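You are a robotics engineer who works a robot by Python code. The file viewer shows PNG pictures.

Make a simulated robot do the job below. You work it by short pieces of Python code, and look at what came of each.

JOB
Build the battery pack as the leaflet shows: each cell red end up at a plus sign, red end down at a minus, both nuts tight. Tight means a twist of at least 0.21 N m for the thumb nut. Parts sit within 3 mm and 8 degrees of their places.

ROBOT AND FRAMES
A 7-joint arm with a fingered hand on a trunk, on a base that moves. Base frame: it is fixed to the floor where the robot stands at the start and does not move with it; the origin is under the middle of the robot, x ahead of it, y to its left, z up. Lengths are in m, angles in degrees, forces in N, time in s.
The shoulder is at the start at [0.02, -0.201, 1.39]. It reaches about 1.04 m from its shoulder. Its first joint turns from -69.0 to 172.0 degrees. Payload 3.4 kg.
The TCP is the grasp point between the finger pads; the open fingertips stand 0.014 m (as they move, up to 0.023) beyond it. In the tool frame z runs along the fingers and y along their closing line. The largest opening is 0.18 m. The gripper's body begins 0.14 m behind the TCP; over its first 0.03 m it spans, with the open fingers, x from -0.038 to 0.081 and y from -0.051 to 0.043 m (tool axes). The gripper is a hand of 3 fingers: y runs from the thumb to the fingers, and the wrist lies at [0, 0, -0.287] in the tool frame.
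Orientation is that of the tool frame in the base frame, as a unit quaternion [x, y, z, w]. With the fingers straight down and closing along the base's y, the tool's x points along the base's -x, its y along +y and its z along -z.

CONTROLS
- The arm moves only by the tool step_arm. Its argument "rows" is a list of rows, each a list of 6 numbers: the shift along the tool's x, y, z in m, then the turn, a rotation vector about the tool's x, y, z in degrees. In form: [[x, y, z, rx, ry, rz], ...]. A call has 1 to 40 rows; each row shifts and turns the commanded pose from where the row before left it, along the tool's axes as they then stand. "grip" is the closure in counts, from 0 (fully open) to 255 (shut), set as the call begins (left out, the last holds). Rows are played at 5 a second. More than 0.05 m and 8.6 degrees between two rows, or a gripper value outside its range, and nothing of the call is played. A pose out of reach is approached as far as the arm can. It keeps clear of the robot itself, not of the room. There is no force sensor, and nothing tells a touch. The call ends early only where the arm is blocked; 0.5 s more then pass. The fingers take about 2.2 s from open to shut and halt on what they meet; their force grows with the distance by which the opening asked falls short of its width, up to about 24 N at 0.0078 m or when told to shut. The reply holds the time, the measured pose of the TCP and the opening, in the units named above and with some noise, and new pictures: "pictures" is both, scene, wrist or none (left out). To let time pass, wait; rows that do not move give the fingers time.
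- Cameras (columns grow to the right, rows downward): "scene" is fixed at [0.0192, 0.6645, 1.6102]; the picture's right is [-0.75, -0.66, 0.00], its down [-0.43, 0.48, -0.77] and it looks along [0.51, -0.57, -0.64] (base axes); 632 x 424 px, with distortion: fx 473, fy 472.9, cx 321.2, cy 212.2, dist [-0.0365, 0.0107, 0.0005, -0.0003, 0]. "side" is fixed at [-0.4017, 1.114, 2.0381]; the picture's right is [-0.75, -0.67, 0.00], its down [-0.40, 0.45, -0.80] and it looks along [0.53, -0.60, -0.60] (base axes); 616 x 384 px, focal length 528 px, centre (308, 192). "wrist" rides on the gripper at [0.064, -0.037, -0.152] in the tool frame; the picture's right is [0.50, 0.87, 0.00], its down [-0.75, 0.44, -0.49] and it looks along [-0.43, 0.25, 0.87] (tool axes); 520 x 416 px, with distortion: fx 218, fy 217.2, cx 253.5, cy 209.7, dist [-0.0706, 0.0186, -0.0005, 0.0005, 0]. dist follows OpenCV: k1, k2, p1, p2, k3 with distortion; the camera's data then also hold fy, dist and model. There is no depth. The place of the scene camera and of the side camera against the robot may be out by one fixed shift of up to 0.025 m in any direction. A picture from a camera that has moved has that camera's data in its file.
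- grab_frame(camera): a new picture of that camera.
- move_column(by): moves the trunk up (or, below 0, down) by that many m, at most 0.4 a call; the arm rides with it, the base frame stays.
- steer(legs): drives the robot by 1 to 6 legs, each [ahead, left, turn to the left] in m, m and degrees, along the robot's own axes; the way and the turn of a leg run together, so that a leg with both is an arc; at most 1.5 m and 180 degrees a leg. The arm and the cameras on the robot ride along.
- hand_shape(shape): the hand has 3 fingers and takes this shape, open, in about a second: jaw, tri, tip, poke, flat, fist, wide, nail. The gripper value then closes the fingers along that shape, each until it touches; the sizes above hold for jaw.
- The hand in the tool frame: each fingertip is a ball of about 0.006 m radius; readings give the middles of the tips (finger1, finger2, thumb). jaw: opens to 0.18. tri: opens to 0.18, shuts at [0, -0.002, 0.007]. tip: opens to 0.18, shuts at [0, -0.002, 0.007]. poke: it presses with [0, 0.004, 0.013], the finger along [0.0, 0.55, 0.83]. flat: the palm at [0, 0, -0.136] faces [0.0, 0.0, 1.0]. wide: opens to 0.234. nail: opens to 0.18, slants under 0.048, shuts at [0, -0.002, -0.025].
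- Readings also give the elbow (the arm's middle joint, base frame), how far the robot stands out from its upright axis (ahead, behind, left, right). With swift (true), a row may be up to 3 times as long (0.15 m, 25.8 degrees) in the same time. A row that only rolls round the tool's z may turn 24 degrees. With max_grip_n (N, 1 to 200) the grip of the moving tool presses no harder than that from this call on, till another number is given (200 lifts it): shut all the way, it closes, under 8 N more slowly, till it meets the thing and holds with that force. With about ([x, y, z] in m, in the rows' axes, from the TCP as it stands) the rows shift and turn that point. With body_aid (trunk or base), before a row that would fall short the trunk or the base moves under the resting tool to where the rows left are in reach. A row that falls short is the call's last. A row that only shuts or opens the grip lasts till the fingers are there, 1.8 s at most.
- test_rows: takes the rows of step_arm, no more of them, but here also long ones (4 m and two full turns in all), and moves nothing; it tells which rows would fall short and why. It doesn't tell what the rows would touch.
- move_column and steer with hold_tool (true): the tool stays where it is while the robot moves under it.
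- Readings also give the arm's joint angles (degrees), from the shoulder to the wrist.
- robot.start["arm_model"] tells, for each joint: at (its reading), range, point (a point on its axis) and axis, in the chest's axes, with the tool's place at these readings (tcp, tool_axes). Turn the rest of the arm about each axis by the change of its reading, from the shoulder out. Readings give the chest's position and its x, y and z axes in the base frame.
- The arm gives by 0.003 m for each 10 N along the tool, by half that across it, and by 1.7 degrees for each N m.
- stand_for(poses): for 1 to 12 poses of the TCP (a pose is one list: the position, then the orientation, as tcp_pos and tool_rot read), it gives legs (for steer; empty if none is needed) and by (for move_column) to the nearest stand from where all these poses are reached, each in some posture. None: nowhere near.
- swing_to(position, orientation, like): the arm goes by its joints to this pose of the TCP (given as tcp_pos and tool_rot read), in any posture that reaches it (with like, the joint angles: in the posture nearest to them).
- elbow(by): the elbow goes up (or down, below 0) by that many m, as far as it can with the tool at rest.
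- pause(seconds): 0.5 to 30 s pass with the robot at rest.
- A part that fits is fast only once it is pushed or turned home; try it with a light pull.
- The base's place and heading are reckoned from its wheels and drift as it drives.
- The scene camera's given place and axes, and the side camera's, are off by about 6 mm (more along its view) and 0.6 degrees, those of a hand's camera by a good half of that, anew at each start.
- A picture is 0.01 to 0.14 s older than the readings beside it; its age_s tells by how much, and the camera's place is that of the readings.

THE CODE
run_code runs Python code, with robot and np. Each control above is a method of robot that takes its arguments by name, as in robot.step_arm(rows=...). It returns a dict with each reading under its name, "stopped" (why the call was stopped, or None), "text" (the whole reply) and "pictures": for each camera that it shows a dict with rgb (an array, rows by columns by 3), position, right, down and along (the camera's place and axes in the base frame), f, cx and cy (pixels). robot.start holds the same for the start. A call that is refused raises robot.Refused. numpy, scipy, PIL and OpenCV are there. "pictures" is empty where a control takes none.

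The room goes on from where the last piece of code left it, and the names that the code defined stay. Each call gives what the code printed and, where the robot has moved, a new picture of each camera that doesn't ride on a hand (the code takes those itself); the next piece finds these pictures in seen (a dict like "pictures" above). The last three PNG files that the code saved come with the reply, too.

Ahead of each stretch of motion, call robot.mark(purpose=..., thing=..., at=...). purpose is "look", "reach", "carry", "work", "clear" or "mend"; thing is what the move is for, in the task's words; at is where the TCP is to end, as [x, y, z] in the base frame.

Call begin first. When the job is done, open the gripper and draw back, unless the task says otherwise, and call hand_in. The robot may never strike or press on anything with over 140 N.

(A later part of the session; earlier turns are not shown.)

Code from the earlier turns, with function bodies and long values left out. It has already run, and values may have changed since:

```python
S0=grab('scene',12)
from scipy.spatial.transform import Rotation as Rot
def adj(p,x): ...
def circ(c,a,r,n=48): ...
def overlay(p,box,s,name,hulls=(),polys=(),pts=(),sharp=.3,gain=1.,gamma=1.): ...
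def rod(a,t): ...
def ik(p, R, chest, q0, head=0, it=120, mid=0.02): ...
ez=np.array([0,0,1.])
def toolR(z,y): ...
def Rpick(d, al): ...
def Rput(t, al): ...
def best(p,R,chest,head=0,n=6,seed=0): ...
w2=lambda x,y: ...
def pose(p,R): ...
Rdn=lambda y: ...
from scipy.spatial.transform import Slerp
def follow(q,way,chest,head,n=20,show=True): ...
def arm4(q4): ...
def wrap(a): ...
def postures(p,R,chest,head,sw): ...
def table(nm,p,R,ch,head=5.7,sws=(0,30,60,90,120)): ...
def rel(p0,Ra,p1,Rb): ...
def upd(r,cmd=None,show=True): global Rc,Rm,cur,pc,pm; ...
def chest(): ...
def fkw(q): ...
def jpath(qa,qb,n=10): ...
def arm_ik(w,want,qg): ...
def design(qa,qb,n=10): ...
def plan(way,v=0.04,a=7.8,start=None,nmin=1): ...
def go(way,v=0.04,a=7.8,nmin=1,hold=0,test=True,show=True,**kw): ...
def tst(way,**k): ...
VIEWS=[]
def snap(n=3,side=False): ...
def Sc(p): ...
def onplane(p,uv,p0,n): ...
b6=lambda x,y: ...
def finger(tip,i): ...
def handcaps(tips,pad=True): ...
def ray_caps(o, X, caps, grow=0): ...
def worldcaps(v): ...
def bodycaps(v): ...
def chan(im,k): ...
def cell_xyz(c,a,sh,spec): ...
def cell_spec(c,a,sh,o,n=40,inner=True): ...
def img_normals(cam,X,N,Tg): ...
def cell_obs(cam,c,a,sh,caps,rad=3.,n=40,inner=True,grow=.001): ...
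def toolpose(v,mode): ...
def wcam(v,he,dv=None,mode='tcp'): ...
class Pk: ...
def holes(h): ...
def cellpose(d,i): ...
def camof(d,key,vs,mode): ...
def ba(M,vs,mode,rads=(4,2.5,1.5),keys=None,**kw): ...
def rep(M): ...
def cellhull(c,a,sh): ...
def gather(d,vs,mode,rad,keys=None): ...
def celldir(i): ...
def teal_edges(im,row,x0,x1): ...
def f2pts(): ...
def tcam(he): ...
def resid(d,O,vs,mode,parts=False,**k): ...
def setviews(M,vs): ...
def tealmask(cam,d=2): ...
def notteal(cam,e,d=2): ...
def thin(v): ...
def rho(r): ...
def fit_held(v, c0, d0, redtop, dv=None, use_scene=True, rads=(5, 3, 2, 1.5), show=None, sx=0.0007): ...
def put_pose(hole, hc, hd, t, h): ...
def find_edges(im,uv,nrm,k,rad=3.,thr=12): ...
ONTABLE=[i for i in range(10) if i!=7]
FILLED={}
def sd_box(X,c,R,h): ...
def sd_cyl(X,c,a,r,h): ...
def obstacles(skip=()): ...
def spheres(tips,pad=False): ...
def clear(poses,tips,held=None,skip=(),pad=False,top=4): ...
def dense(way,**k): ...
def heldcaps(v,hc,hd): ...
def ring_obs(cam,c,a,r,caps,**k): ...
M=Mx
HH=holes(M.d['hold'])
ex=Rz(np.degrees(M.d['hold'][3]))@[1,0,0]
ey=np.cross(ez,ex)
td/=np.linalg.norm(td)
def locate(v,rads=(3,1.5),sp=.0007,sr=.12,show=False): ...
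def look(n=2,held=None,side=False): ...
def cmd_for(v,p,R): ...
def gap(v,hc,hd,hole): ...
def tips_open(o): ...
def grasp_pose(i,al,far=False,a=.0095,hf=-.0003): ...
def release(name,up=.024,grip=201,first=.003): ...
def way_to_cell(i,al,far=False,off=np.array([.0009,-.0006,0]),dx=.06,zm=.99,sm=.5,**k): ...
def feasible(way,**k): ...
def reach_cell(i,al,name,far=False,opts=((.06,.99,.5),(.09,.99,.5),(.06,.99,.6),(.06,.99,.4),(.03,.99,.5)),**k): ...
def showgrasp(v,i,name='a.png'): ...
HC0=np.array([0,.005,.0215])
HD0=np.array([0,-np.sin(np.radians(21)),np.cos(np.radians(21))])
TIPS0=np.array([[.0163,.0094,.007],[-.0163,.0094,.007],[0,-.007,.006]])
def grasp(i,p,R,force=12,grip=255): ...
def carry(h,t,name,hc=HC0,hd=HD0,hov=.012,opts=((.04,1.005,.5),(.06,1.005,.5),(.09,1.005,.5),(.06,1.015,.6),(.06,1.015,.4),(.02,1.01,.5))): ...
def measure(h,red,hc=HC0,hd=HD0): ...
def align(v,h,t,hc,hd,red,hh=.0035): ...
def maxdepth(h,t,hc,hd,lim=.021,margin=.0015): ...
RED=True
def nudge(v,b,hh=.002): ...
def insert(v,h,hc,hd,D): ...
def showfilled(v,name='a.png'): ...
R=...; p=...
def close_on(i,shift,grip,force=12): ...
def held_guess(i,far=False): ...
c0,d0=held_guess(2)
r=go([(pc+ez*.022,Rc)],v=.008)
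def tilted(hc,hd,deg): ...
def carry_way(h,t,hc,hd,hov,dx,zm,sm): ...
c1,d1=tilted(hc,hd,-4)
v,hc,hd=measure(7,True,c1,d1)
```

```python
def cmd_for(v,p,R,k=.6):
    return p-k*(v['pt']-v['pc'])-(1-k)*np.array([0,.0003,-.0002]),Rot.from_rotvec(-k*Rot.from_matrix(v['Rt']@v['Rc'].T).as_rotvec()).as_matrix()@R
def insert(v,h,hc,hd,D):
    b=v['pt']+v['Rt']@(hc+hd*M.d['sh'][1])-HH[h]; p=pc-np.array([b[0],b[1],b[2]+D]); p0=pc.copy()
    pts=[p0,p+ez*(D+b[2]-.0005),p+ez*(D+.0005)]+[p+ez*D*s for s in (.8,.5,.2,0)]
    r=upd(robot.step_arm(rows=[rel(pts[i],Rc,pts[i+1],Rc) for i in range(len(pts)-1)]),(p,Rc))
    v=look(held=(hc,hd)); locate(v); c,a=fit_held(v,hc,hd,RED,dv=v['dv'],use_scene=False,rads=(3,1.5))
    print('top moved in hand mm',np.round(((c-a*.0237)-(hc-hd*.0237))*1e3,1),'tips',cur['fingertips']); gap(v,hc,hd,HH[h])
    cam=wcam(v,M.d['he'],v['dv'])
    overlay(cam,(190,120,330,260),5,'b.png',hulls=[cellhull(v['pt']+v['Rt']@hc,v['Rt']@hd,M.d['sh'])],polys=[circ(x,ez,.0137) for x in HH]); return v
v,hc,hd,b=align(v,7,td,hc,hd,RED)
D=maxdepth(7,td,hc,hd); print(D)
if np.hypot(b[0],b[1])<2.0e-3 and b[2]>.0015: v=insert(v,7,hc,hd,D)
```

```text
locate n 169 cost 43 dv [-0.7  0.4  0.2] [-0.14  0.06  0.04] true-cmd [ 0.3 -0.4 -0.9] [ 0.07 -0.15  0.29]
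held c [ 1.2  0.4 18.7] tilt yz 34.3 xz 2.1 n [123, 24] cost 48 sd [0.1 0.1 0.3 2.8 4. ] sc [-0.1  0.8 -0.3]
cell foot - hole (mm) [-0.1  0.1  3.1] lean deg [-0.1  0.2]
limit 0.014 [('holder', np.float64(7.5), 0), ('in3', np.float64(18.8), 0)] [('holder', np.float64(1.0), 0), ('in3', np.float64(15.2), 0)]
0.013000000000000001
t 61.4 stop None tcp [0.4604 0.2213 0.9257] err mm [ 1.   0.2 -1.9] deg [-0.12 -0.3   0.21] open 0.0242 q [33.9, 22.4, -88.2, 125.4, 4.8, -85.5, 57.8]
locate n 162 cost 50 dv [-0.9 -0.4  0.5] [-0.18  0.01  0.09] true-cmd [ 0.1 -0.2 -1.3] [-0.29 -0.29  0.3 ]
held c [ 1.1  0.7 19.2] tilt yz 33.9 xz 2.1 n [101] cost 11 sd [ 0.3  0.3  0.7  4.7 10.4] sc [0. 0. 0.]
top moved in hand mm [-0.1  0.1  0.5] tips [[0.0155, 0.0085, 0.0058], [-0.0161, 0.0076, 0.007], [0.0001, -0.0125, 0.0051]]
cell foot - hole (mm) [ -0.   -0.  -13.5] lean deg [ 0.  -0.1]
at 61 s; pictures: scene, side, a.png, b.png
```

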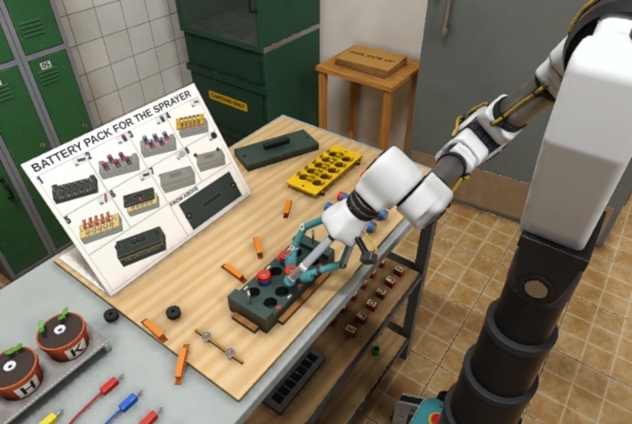

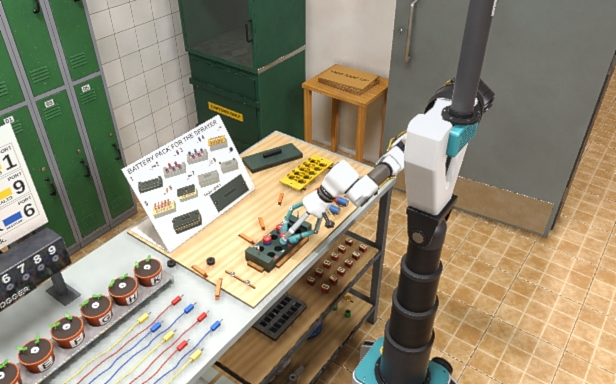

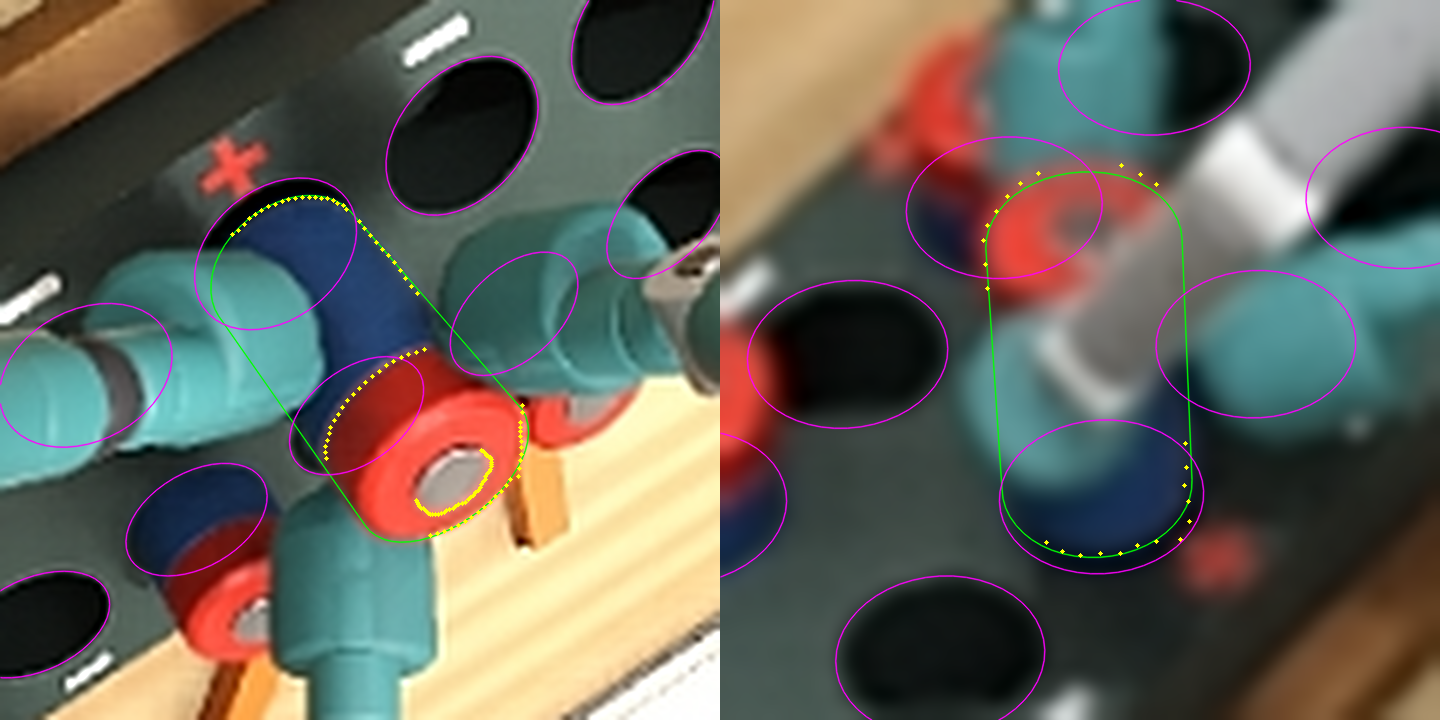

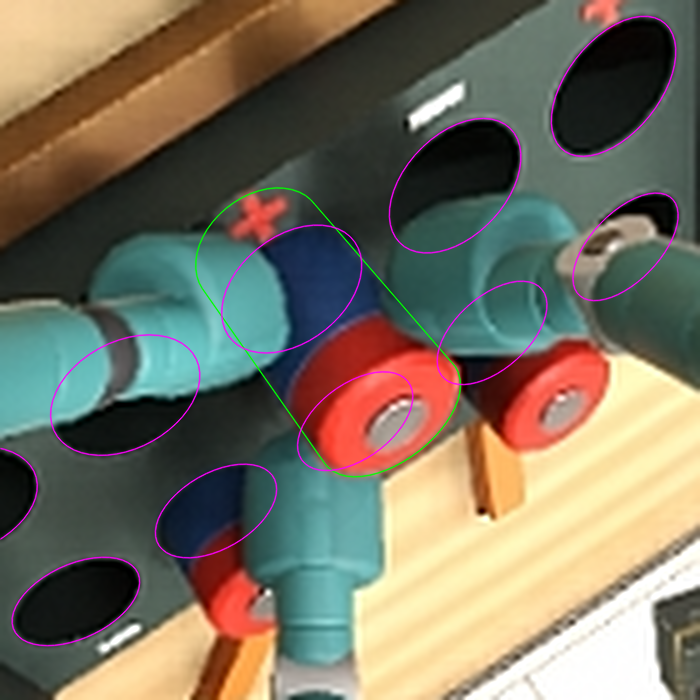

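```python
release('third cell'); FILLED[7]='+'
v=look(); locate(v); showfilled(v,'c.png')
HC1,HD1=hc*[0,1,1],hd*[0,1,1]/np.linalg.norm(hd[1:])
def tdir(deg): return -(ex*np.cos(np.radians(deg))+ey*np.sin(np.radians(deg)))   # 0: towards the robot, 90: to its right
def depths(h,hc,hd,degs):
    out={}
    for dg in degs:
        t=tdir(dg); best=0
        for D in np.arange(.004,.0211,.001):
            p,R=put_pose(HH[h],hc,hd,t,-D)
            if min(clear([(p,R)],TIPS0)[0][1],clear([(p+ez*.002,R)],tips_open(.037))[0][1])<1.5: break
            best=round(D*1e3)
        out[dg]=best
    return out
print(9,depths(9,HC1,HD1,(0,10,20,30,38)),5,depths(5,HC1,HD1,(20,38,55,70)))
v,p,R=reach_cell(0,50,'fourth cell (red end up)',hf=-.0012,opts=((.03,.995,.5),(.05,.995,.5),(.07,.995,.5),(.04,.995,.6),(.04,.995,.4))); showgrasp(v,0)
```

```text
t 63.0 stop None tcp [0.4603 0.2213 0.9503] err mm [ 0.9  0.2 -1.3] deg [-0.12 -0.3   0.21] open 0.0381 q [35.0, 21.6, -86.7, 128.0, 6.7, -89.1, 57.2]
locate n 173 cost 32 dv [-0.3  0.  -0. ] [-0.18  0.    0.13] true-cmd [ 0.6  0.2 -1.3] [-0.29 -0.3   0.33]
9 {0: 14, 10: 14, 20: 13, 30: 0, 38: 0} 5 {20: 13, 38: 13, 55: 13, 70: 13}
[('stud-1', np.float64(18.1), 23), ('cell0', np.float64(21.7), 55), ('cell1', np.float64(28.4), 55), ('cell6', np.float64(29.5), 55)]
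t 68.2 stop None tcp [ 0.5431 -0.0172  0.915 ] err mm [ 2.3 -0.7  0.2] deg [-0.41 -0.02  0.11] open 0.0381 q [65.6, 46.3, -124.7, 131.6, -0.9, -81.0, -66.8]
locate n 257 cost 74 dv [-0.4  0.2 -1.2] [-0.11 -0.09 -0.01] true-cmd [ 1.9 -0.5 -1. ] [-0.52 -0.11  0.11]
final clear [('cell0', np.float64(2.0), 3), ('table', np.float64(2.9), 3), ('cell6', np.float64(3.0), 3), ('cell1', np.float64(4.9), 3)]
at 68 s; pictures: scene, side, c.png, a.png
```

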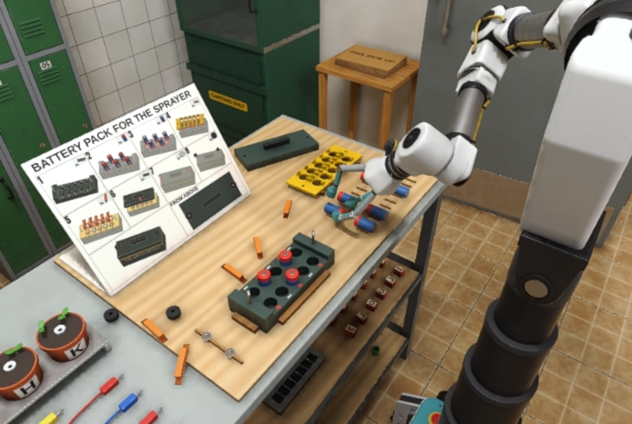

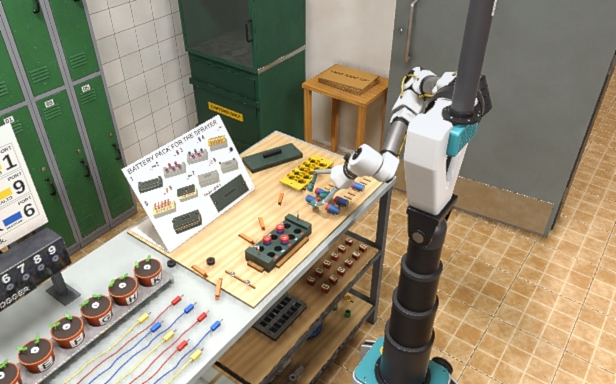

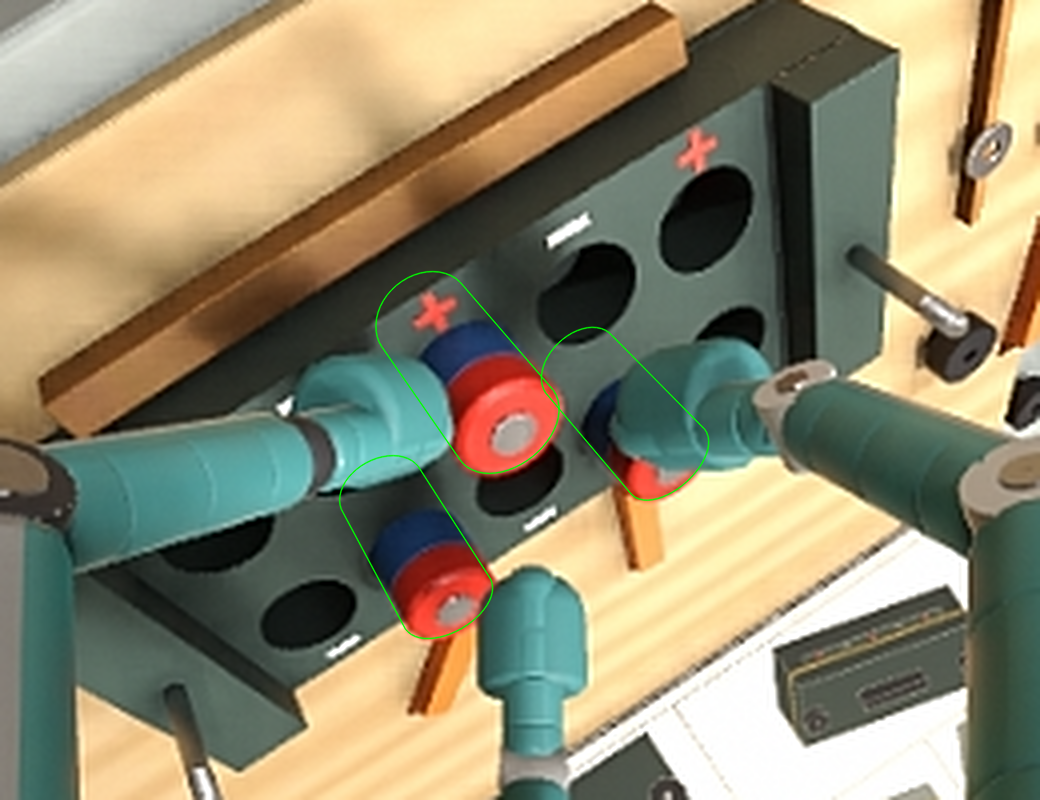

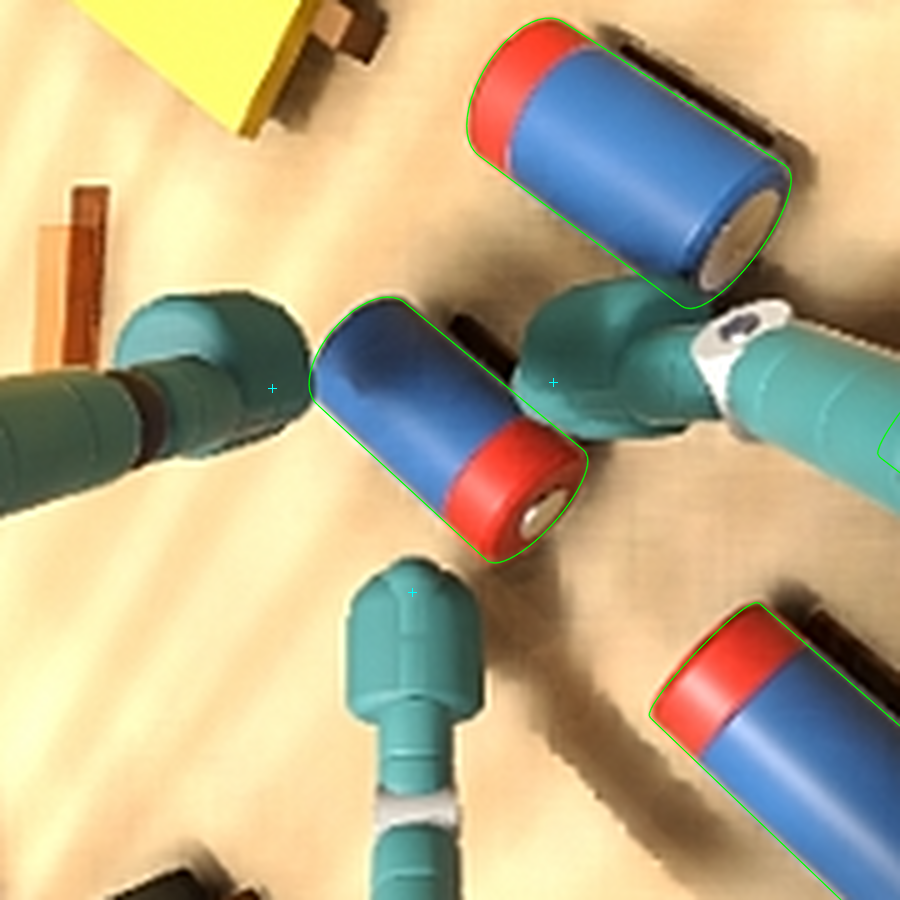

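```python
def take(i,p,R,al,grip,far=False,**k):
    go([(p,R)],v=.007,show=False)
    v=look(); locate(v); e=v['pt']-grasp_pose(i,al,far,**k)[0]; print('off target mm',np.round(e*1e3,1))
    assert np.abs(e).max()<.003
    close_on(i,-e*.8 if np.linalg.norm(e)>.001 else np.zeros(3),grip)
    assert abs(cur['fingertips'][0][0]-cur['fingertips'][1][0]-.0335)<.004
take(0,p,R,50,233,hf=-.0012)
T=tdir(15)
carry(9,T,'fourth cell to a plus hole',HC1,HD1,hov=.014,opts=((.04,1.005,.5),(.06,1.005,.5),(.02,1.01,.5),(.0,1.015,.5),(.06,1.015,.6),(.06,1.015,.4)))
v,hc,hd=measure(9,True,HC1,HD1)
```

```text
locate n 236 cost 83 dv [-0.6 -0.6 -0.3] [-0.05 -0.08  0.01] true-cmd [ 1.6 -0.5  0.1] [-0.35  0.14  0.17]
off target mm [ 0.4 -0.3  0.8]
t 71.0 stop None tcp [ 0.547  -0.0158  0.897 ] err mm [ 2.3 -0.6  1.5] deg [ 0.02 -0.13  0.27] open 0.0283 q [64.2, 45.8, -124.7, 128.7, -2.2, -78.6, -65.9]
tips [[0.0158, 0.0079, 0.0062], [-0.0172, 0.0077, 0.0063], [0.0004, -0.0146, 0.0049]]
(0.04, 1.005, 0.5) every row is in reach [('stud-1', np.float64(4.5), 47), ('block-1', np.float64(6.7), 66), ('holder', np.float64(13.7), 66), ('in3', np.float64(31.2), 66)]
(0.06, 1.005, 0.5) every row is in reach [('stud-1', np.float64(5.4), 48), ('block-1', np.float64(6.7), 66), ('holder', np.float64(13.7), 66), ('in3', np.float64(31.2), 66)]
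(0.02, 1.01, 0.5) every row is in reach [('block-1', np.float64(6.7), 66), ('stud-1', np.float64(8.0), 46), ('holder', np.float64(13.7), 66), ('in3', np.float64(31.2), 66)]
(0.0, 1.015, 0.5) every row is in reach [('block-1', np.float64(6.7), 66), ('stud-1', np.float64(11.4), 66), ('holder', np.float64(13.7), 66), ('in3', np.float64(31.2), 66)]
(0.06, 1.015, 0.6) every row is in reach [('block-1', np.float64(6.7), 66), ('stud-1', np.float64(11.1), 54), ('holder', np.float64(13.7), 66), ('in3', np.float64(31.2), 66)]
(0.06, 1.015, 0.4) every row is in reach [('block-1', np.float64(6.7), 66), ('stud-1', np.float64(11.4), 66), ('holder', np.float64(13.7), 66), ('in3', np.float64(31.2), 66)]
Traceback (most recent call last):
  File "code54", line 10, in <module>
    carry(9,T,'fourth cell to a plus hole',HC1,HD1,hov=.014,opts=((.04,1.005,.5),(.06,1.005,.5),(.02,1.01,.5),(.0,1.015,.5),(.06,1.015,.6),(.06,1.015,.4)))
    ~~~~~^^^^^^^^^^^^^^^^^^^^^^^^^^^^^^^^^^^^^^^^^^^^^^^^^^^^^^^^^^^^^^^^^^^^^^^^^^^^^^^^^^^^^^^^^^^^^^^^^^^^^^^^^^^^^^^^^^^^^^^^^^^^^^^^^^^^^^^^^^^^^^^^^^
  File "code43", line 17, in carry
    else: raise Exception('no way')
          ^^^^^^^^^^^^^^^^^^^^^^^^^
Exception: no way
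at 71 s; pictures: scene, side
```

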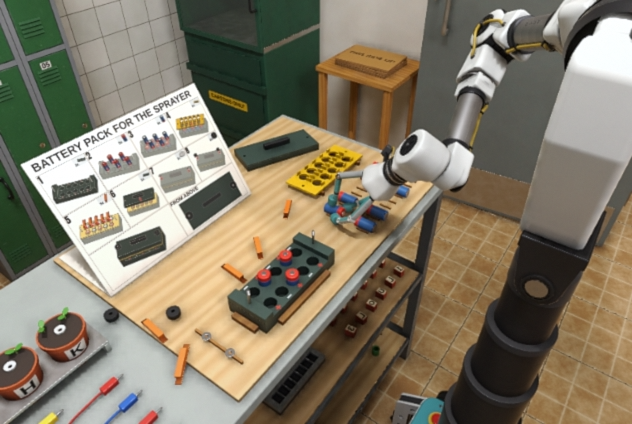

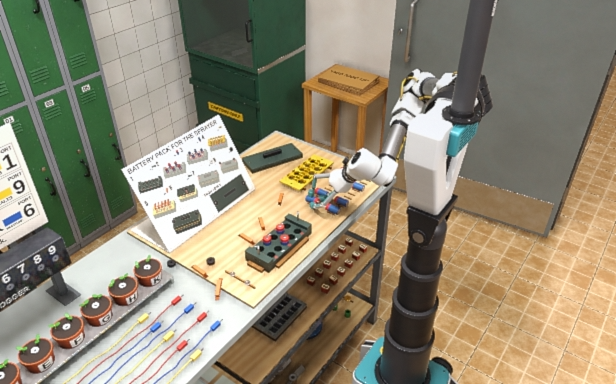

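```python
def carry(h,t,name,hc=HC0,hd=HD0,hov=.012,opts=((.04,1.005,.5),(.06,1.005,.5),(.02,1.012,.5),(.0,1.018,.5),(.06,1.015,.6),(.06,1.015,.4),(.09,1.005,.5)),need=6.5):
    for o in opts:
        way=carry_way(h,t,hc,hd,hov,*o); ok,txt=feasible(way); cl=clear(dense(way)[8:],TIPS0,(hc,hd))
        st=min([c[1] for c in cl if c[0].startswith('stud')]+[99])
        if ok and cl[0][1]>need and st>10: break
        print(o,txt,cl)
    else: raise Exception('no way')
    print(cl)
    robot.mark(purpose='carry',thing=name,at=[float(x) for x in put_pose(HH[h],hc,hd,t,-.014)[0]])
    r=go(way); print('tips',r['fingertips'])
carry(9,T,'fourth cell to a plus hole',HC1,HD1,hov=.017,opts=((.0,1.018,.5),))
v,hc,hd=measure(9,True,HC1,HD1)
```

```text
[('block-1', np.float64(6.8), 66), ('stud-1', np.float64(12.4), 66), ('holder', np.float64(16.7), 66), ('in3', np.float64(31.2), 66)]
t 76.7 stop None tcp [0.4633 0.1552 0.958 ] err mm [ 0.3 -0.8  1.6] deg [-0.05 -0.    0.35] open 0.0265 q [23.9, 21.2, -79.3, 131.3, -4.2, -100.9, 66.2]
tips [[0.0166, 0.0067, 0.0059], [-0.0178, 0.0071, 0.0057], [0.0008, -0.0109, 0.0038]]
locate n 150 cost 23 dv [-0.3 -0.3 -1. ] [-0.18 -0.03  0.02] true-cmd [-0.  -1.1  0.6] [-0.23 -0.03  0.36]
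held c [-0.  -0.7 18. ] tilt yz 35.5 xz -1.0 n [124] cost 13 sd [0.1 0.1 0.3 2.8 4.1] sc [0. 0. 0.]
held c [-0.  -0.7 18. ] tilt yz 35.5 xz -1.0 n [124, 14] cost 18 sd [0.1 0.1 0.3 2.7 4. ] sc [-0.9  0.4 -0.8]
cell foot - hole (mm) [-1.9 -2.7 17.3] lean deg [-0.8 -1.6]
at 77 s; pictures: scene, side, a.png
```

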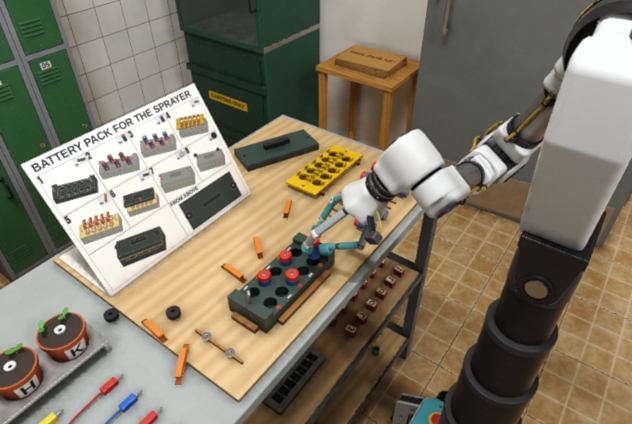

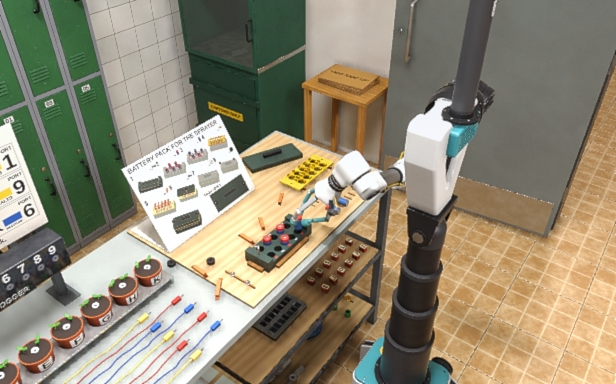

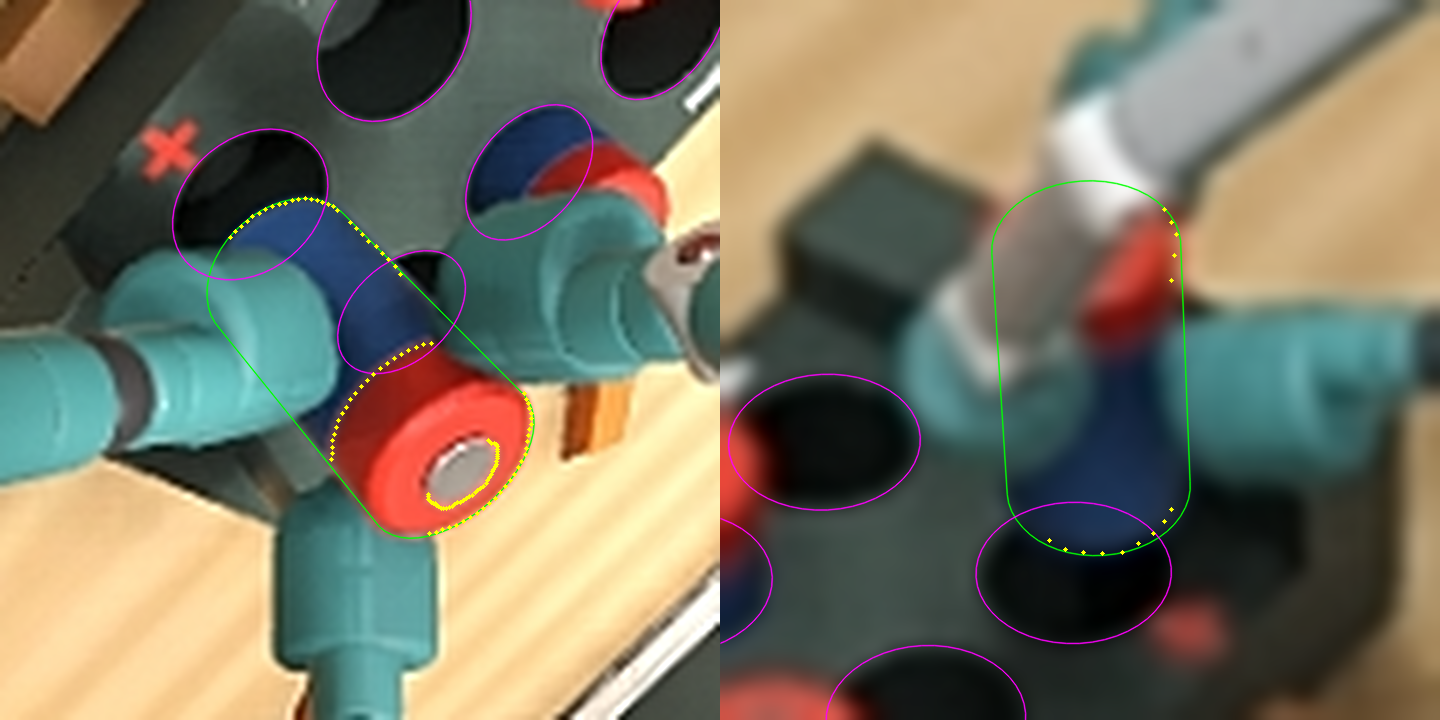

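```python
def hl(x,y,z): return M.d['hold'][:3]+ex*x+ey*y+ez*z
def holder_model(sy=.0995,st=.054,sr=.003,bz=.016,bi=.088,bo=.111,w=.046):
    hulls=[np.r_[circ(hl(0,s*sy,bz),ez,sr),circ(hl(0,s*sy,st),ez,sr)] for s in (1,-1)]
    polys=[np.array([hl(a*w,s*b,bz) for a,b in ((1,bi),(1,bo),(-1,bo),(-1,bi))]) for s in (1,-1)]+[np.array([hl(a*w,s*bi,0) for a,s in ((1,1),(1,-1),(-1,-1),(-1,1))])]
    return hulls,polys
hv=[x for x in VIEWS if 'dv' in x and x['p'][1]>.12]; print([(k,x['t']) for k,x in enumerate(hv)])
hu,po=holder_model()
overlay(wcam(hv[0],M.d['he'],hv[0]['dv']),(40,30,340,260),4,'a.png',hulls=hu,polys=po)
overlay(wcam(hv[-2],M.d['he'],hv[-2]['dv']),(100,60,400,280),4,'b.png',hulls=hu,polys=po)
overlay(adj(S0,M.d['sc']),(220,220,345,340),8,'c.png',hulls=hu,polys=po)
```

```text
[(0, 20.5), (1, 21.8), (2, 23.3), (3, 24.7), (4, 40.8), (5, 41.6), (6, 42.3), (7, 43.6), (8, 45.2), (9, 58.2), (10, 59.8), (11, 61.4), (12, 63.0), (13, 76.7)]
at 77 s; pictures: a.png, b.png, c.png
```

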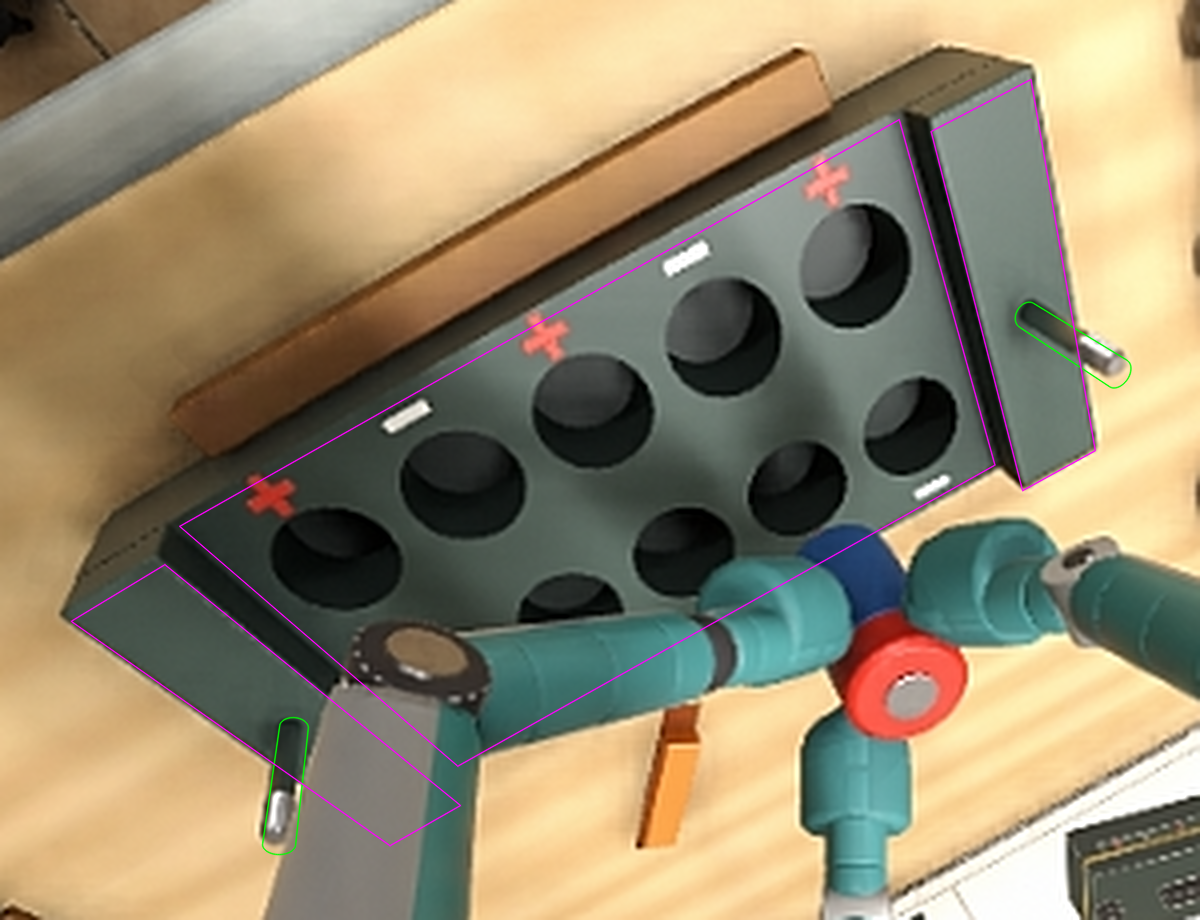

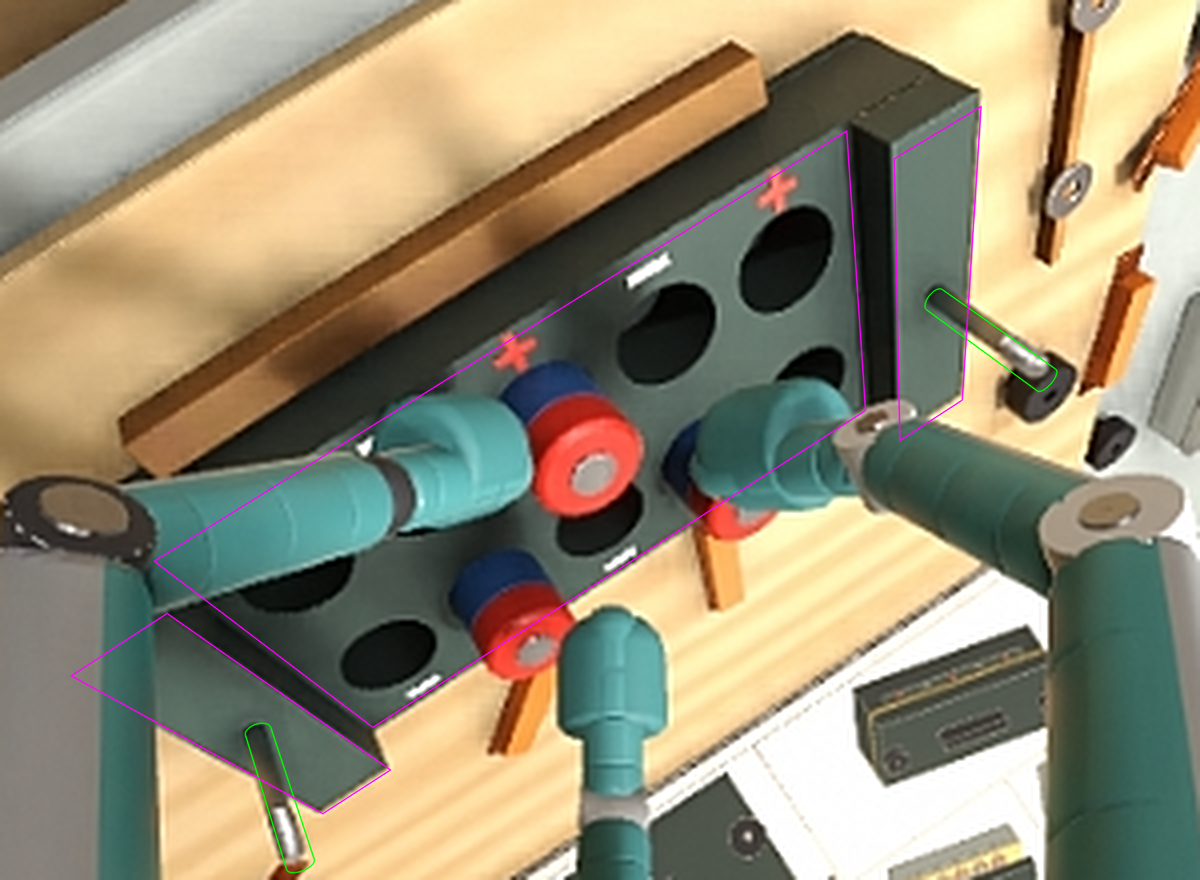

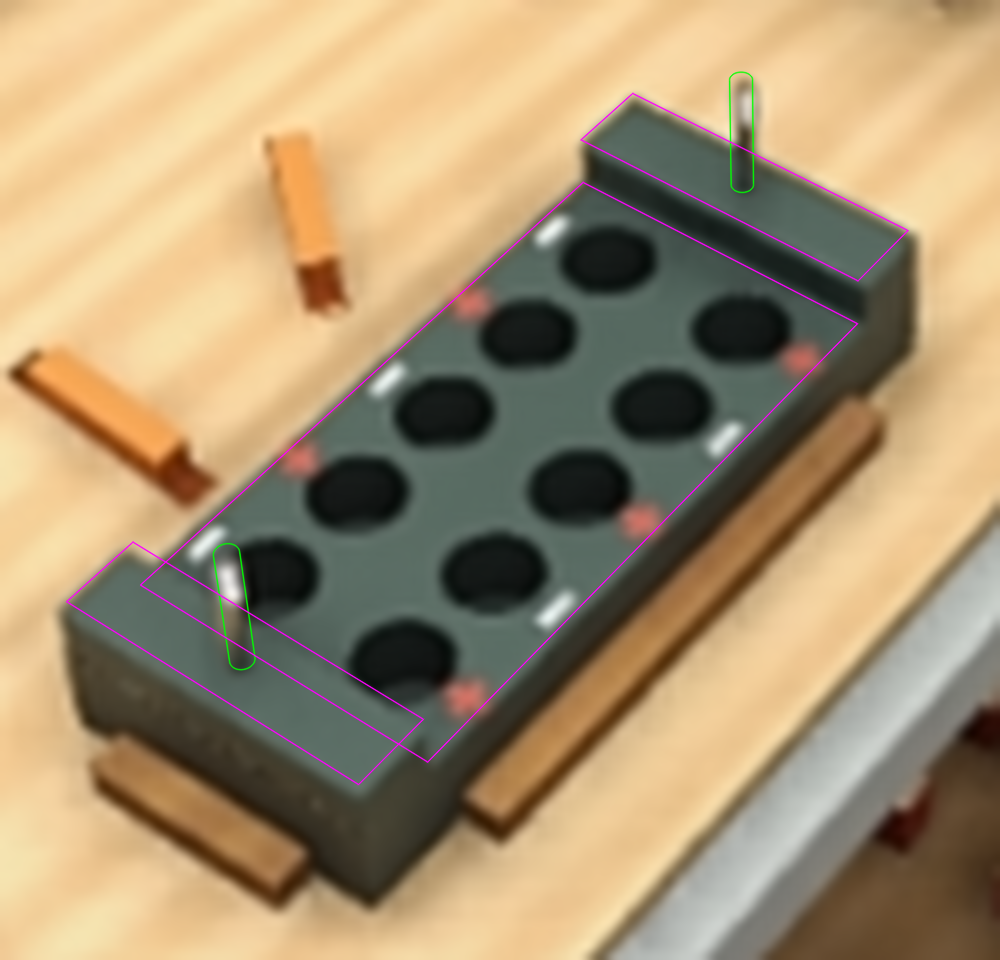

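```python
def put_in(v,h,t,hc,hd):
    D=maxdepth(h,t,hc,hd); print('depth',D); assert D and D>=.009
    v,hc,hd,b=align(v,h,t,hc,hd,RED)
    assert np.hypot(b[0],b[1])<2.2e-3 and b[2]>.0012,'not lined up'
    return insert(v,h,hc,hd,D)
v=put_in(v,9,T,hc,hd)
```

```text
limit 0.014 [('block-1', np.float64(3.9), 0), ('stud-1', np.float64(6.3), 0)] [('holder', np.float64(0.6), 0), ('stud-1', np.float64(3.1), 0)]
depth 0.013000000000000001
locate n 147 cost 25 dv [-0.5 -0.1  0.1] [-0.17 -0.02  0.12] true-cmd [-0.6 -1.1 -0.1] [-0.13  0.01  0.36]
held c [ 0.2 -0.  17.9] tilt yz 34.8 xz -0.8 n [119, 10] cost 26 sd [0.1 0.1 0.3 2.8 4.2] sc [-1.3 -0.3 -0.6]
cell foot - hole (mm) [0.1 0.  3.6] lean deg [0.6 0.4]
t 79.4 stop None tcp [0.4645 0.1577 0.9266] err mm [0.1 0.7 0.4] deg [0.03 0.04 0.24] open 0.0261 q [21.6, 23.4, -80.3, 127.9, -7.4, -93.4, 67.4]
locate n 141 cost 38 dv [-0.5 -0.5 -0.4] [-0.14 -0.04  0.14] true-cmd [-0.4  0.1  0. ] [-0.11 -0.    0.38]
held c [-0.4 -0.2 18.2] tilt yz 36.3 xz -2.0 n [95] cost 11 sd [ 0.4  0.4  0.7 10.8 11.4] sc [0. 0. 0.]
top moved in hand mm [-0.1  0.3  0.7] tips [[0.016, 0.0074, 0.0056], [-0.0156, 0.0078, 0.0063], [-0.0011, -0.0113, 0.0033]]
cell foot - hole (mm) [  0.2   1.2 -12.8] lean deg [0.6 0.5]
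at 79 s; pictures: scene, side, a.png, b.png
```

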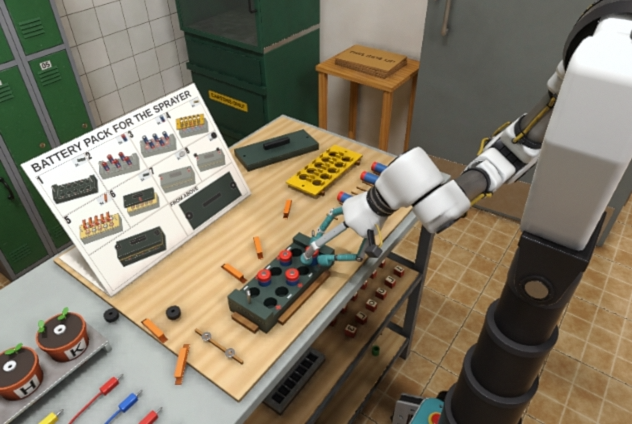

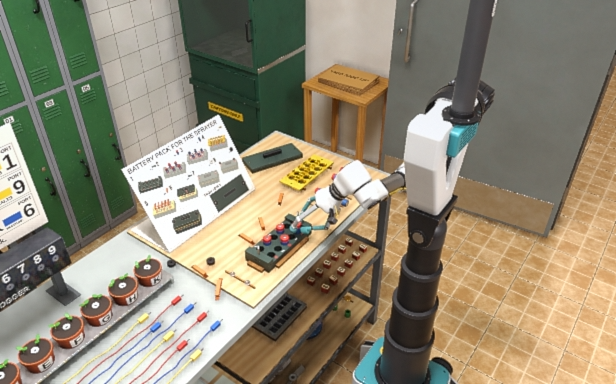

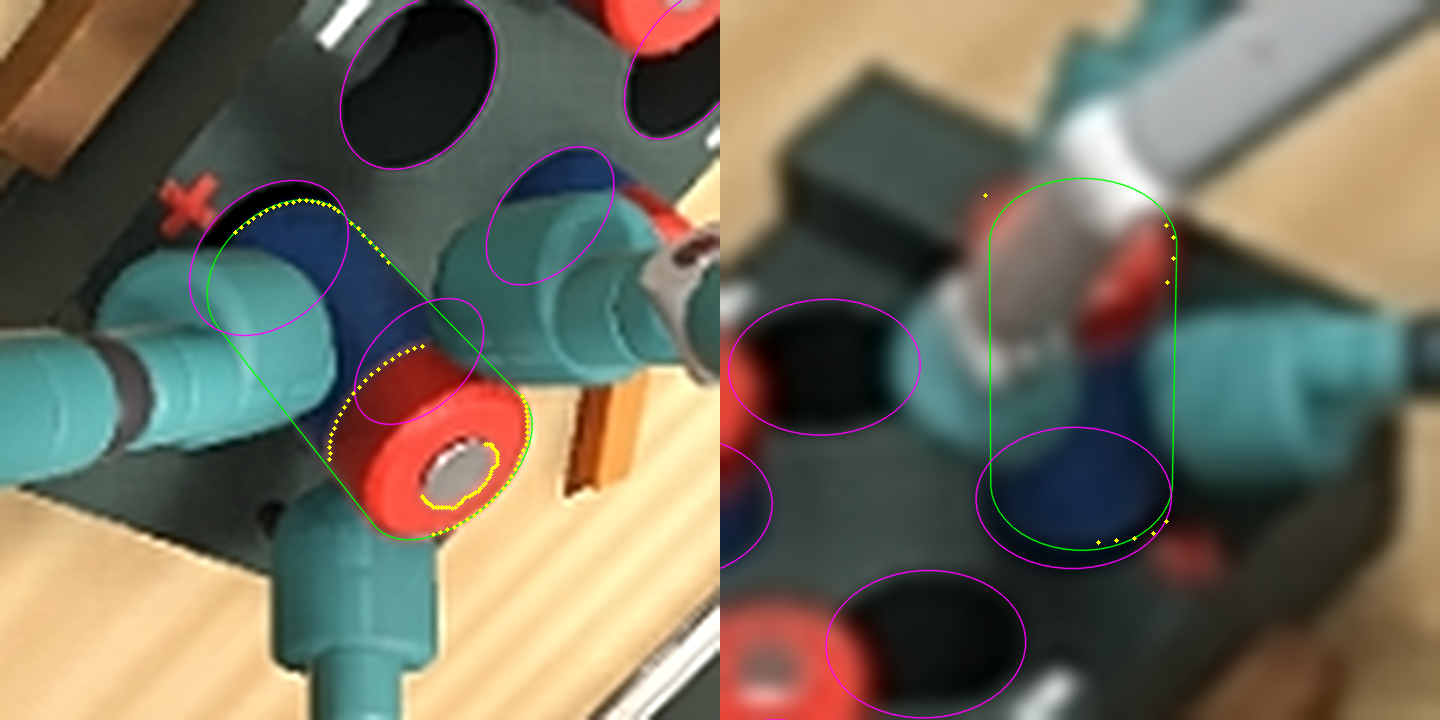

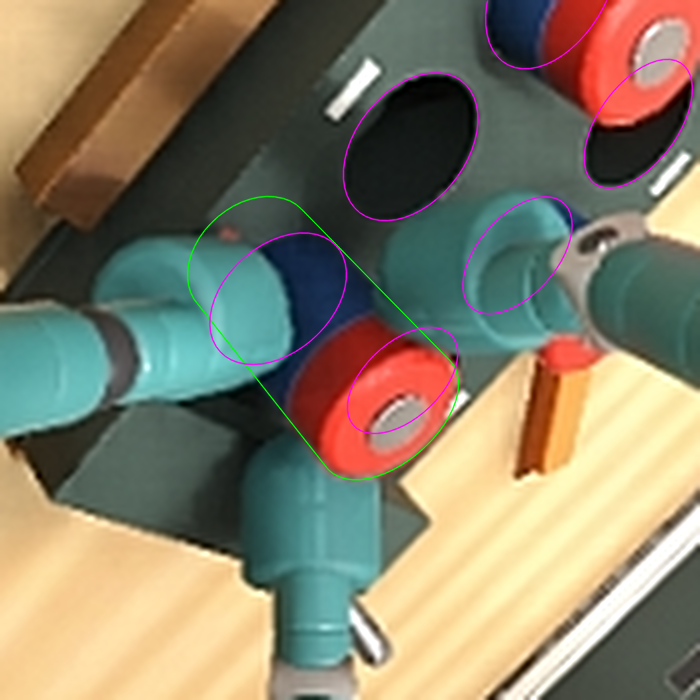

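```python
release('fourth cell'); FILLED[9]='+'
v=look(); locate(v); showfilled(v,'c.png')
for o in ((0,.995,.5),(.0,1.005,.5),(-.02,1.,.5),(0,1.,.35)):
    way,pg,Rg=way_to_cell(5,50,True,dx=o[0],zm=o[1],sm=o[2],hf=-.0012); print(feasible(way+[(pg,Rg,.008)]),clear(dense(way)[3:-4],tips_open(.038)))
```

```text
t 81.1 stop None tcp [0.4647 0.1581 0.9491] err mm [ 0.3  1.1 -1.1] deg [0.03 0.04 0.24] open 0.0374 q [23.1, 22.7, -79.9, 130.7, -5.9, -97.1, 67.0]
locate n 160 cost 32 dv [-0.8 -1.4  0.4] [-0.11 -0.08  0.11] true-cmd [-0.4 -0.4 -0.7] [-0.07 -0.04  0.35]
(True, 'every row is in reach') [('cell5', np.float64(22.4), 28), ('stud-1', np.float64(22.6), 0), ('cell6', np.float64(28.9), 28), ('cell1', np.float64(31.1), 28)]
(True, 'every row is in reach') [('cell5', np.float64(22.2), 28), ('stud-1', np.float64(23.1), 0), ('cell6', np.float64(28.8), 28), ('cell1', np.float64(30.9), 28)]
(True, 'every row is in reach') [('cell5', np.float64(22.3), 28), ('stud-1', np.float64(23.0), 0), ('cell6', np.float64(28.9), 28), ('cell1', np.float64(30.9), 28)]
(True, 'every row is in reach') [('cell5', np.float64(22.4), 28), ('stud-1', np.float64(22.7), 0), ('cell6', np.float64(29.0), 28), ('cell1', np.float64(31.1), 28)]
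at 81 s; pictures: scene, side, c.png
```

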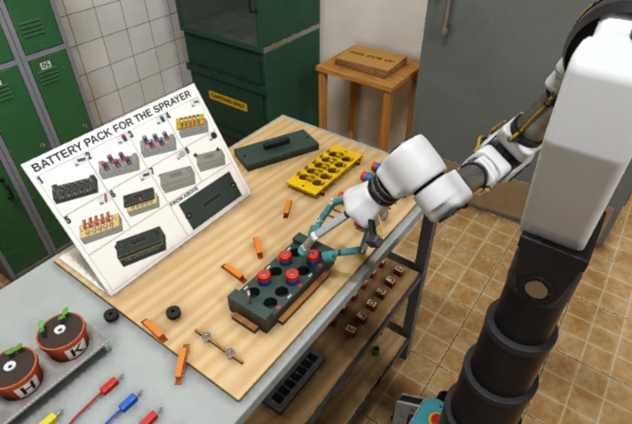

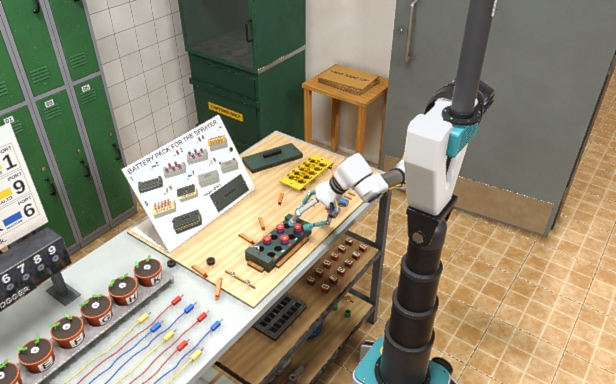

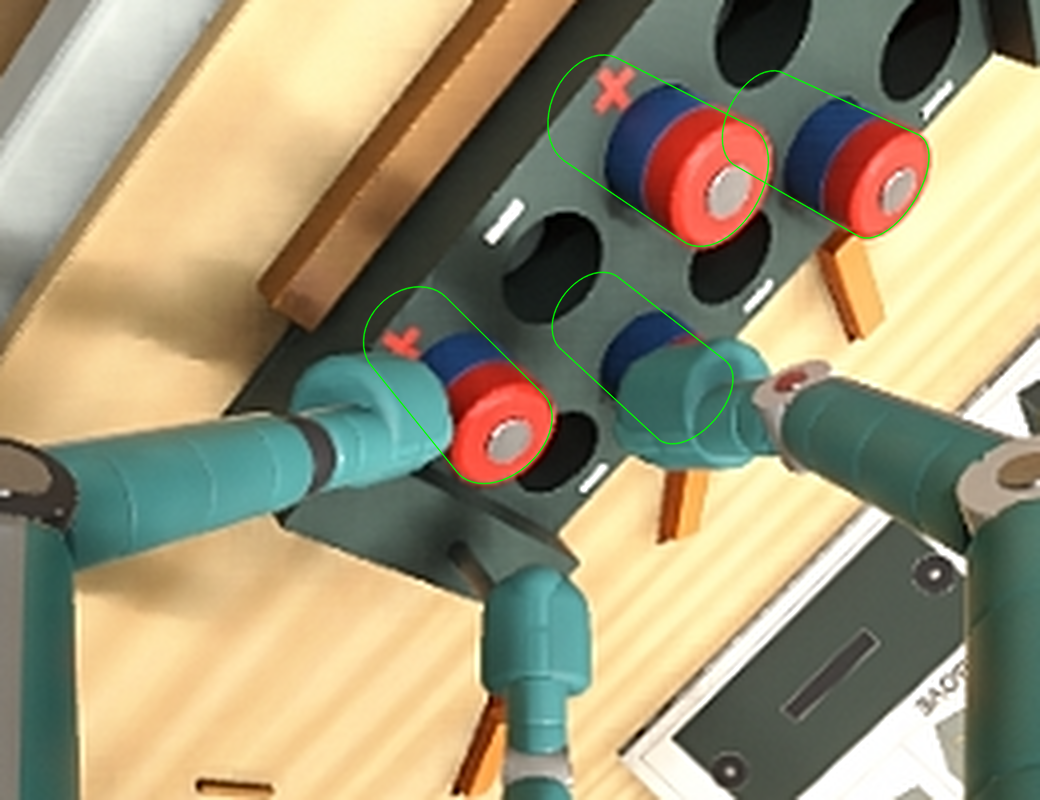

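```python
v,p,R=reach_cell(5,50,'fifth cell (red end up)',far=True,hf=-.0012,opts=((0,.995,.5),)); showgrasp(v,5)
```

```text
[('cell5', np.float64(22.4), 28), ('stud-1', np.float64(22.6), 0), ('cell6', np.float64(28.9), 28), ('cell1', np.float64(31.1), 28)]
t 84.0 stop None tcp [ 0.4926 -0.0209  0.9143] err mm [ 1.8  0.1 -0.5] deg [-0.12 -0.19  0.05] open 0.0374 q [61.3, 29.7, -80.4, 87.1, 99.0, -105.4, 59.9]
locate n 257 cost 85 dv [-0.1  0.   0.1] [0.07 0.17 0.06] true-cmd [ 1.8  0.1 -0.5] [-0.05 -0.01  0.11]
final clear [('cell5', np.float64(2.0), 3), ('cell1', np.float64(2.3), 3), ('table', np.float64(2.9), 3), ('cell6', np.float64(5.9), 3)]
at 84 s; pictures: scene, side, a.png
```

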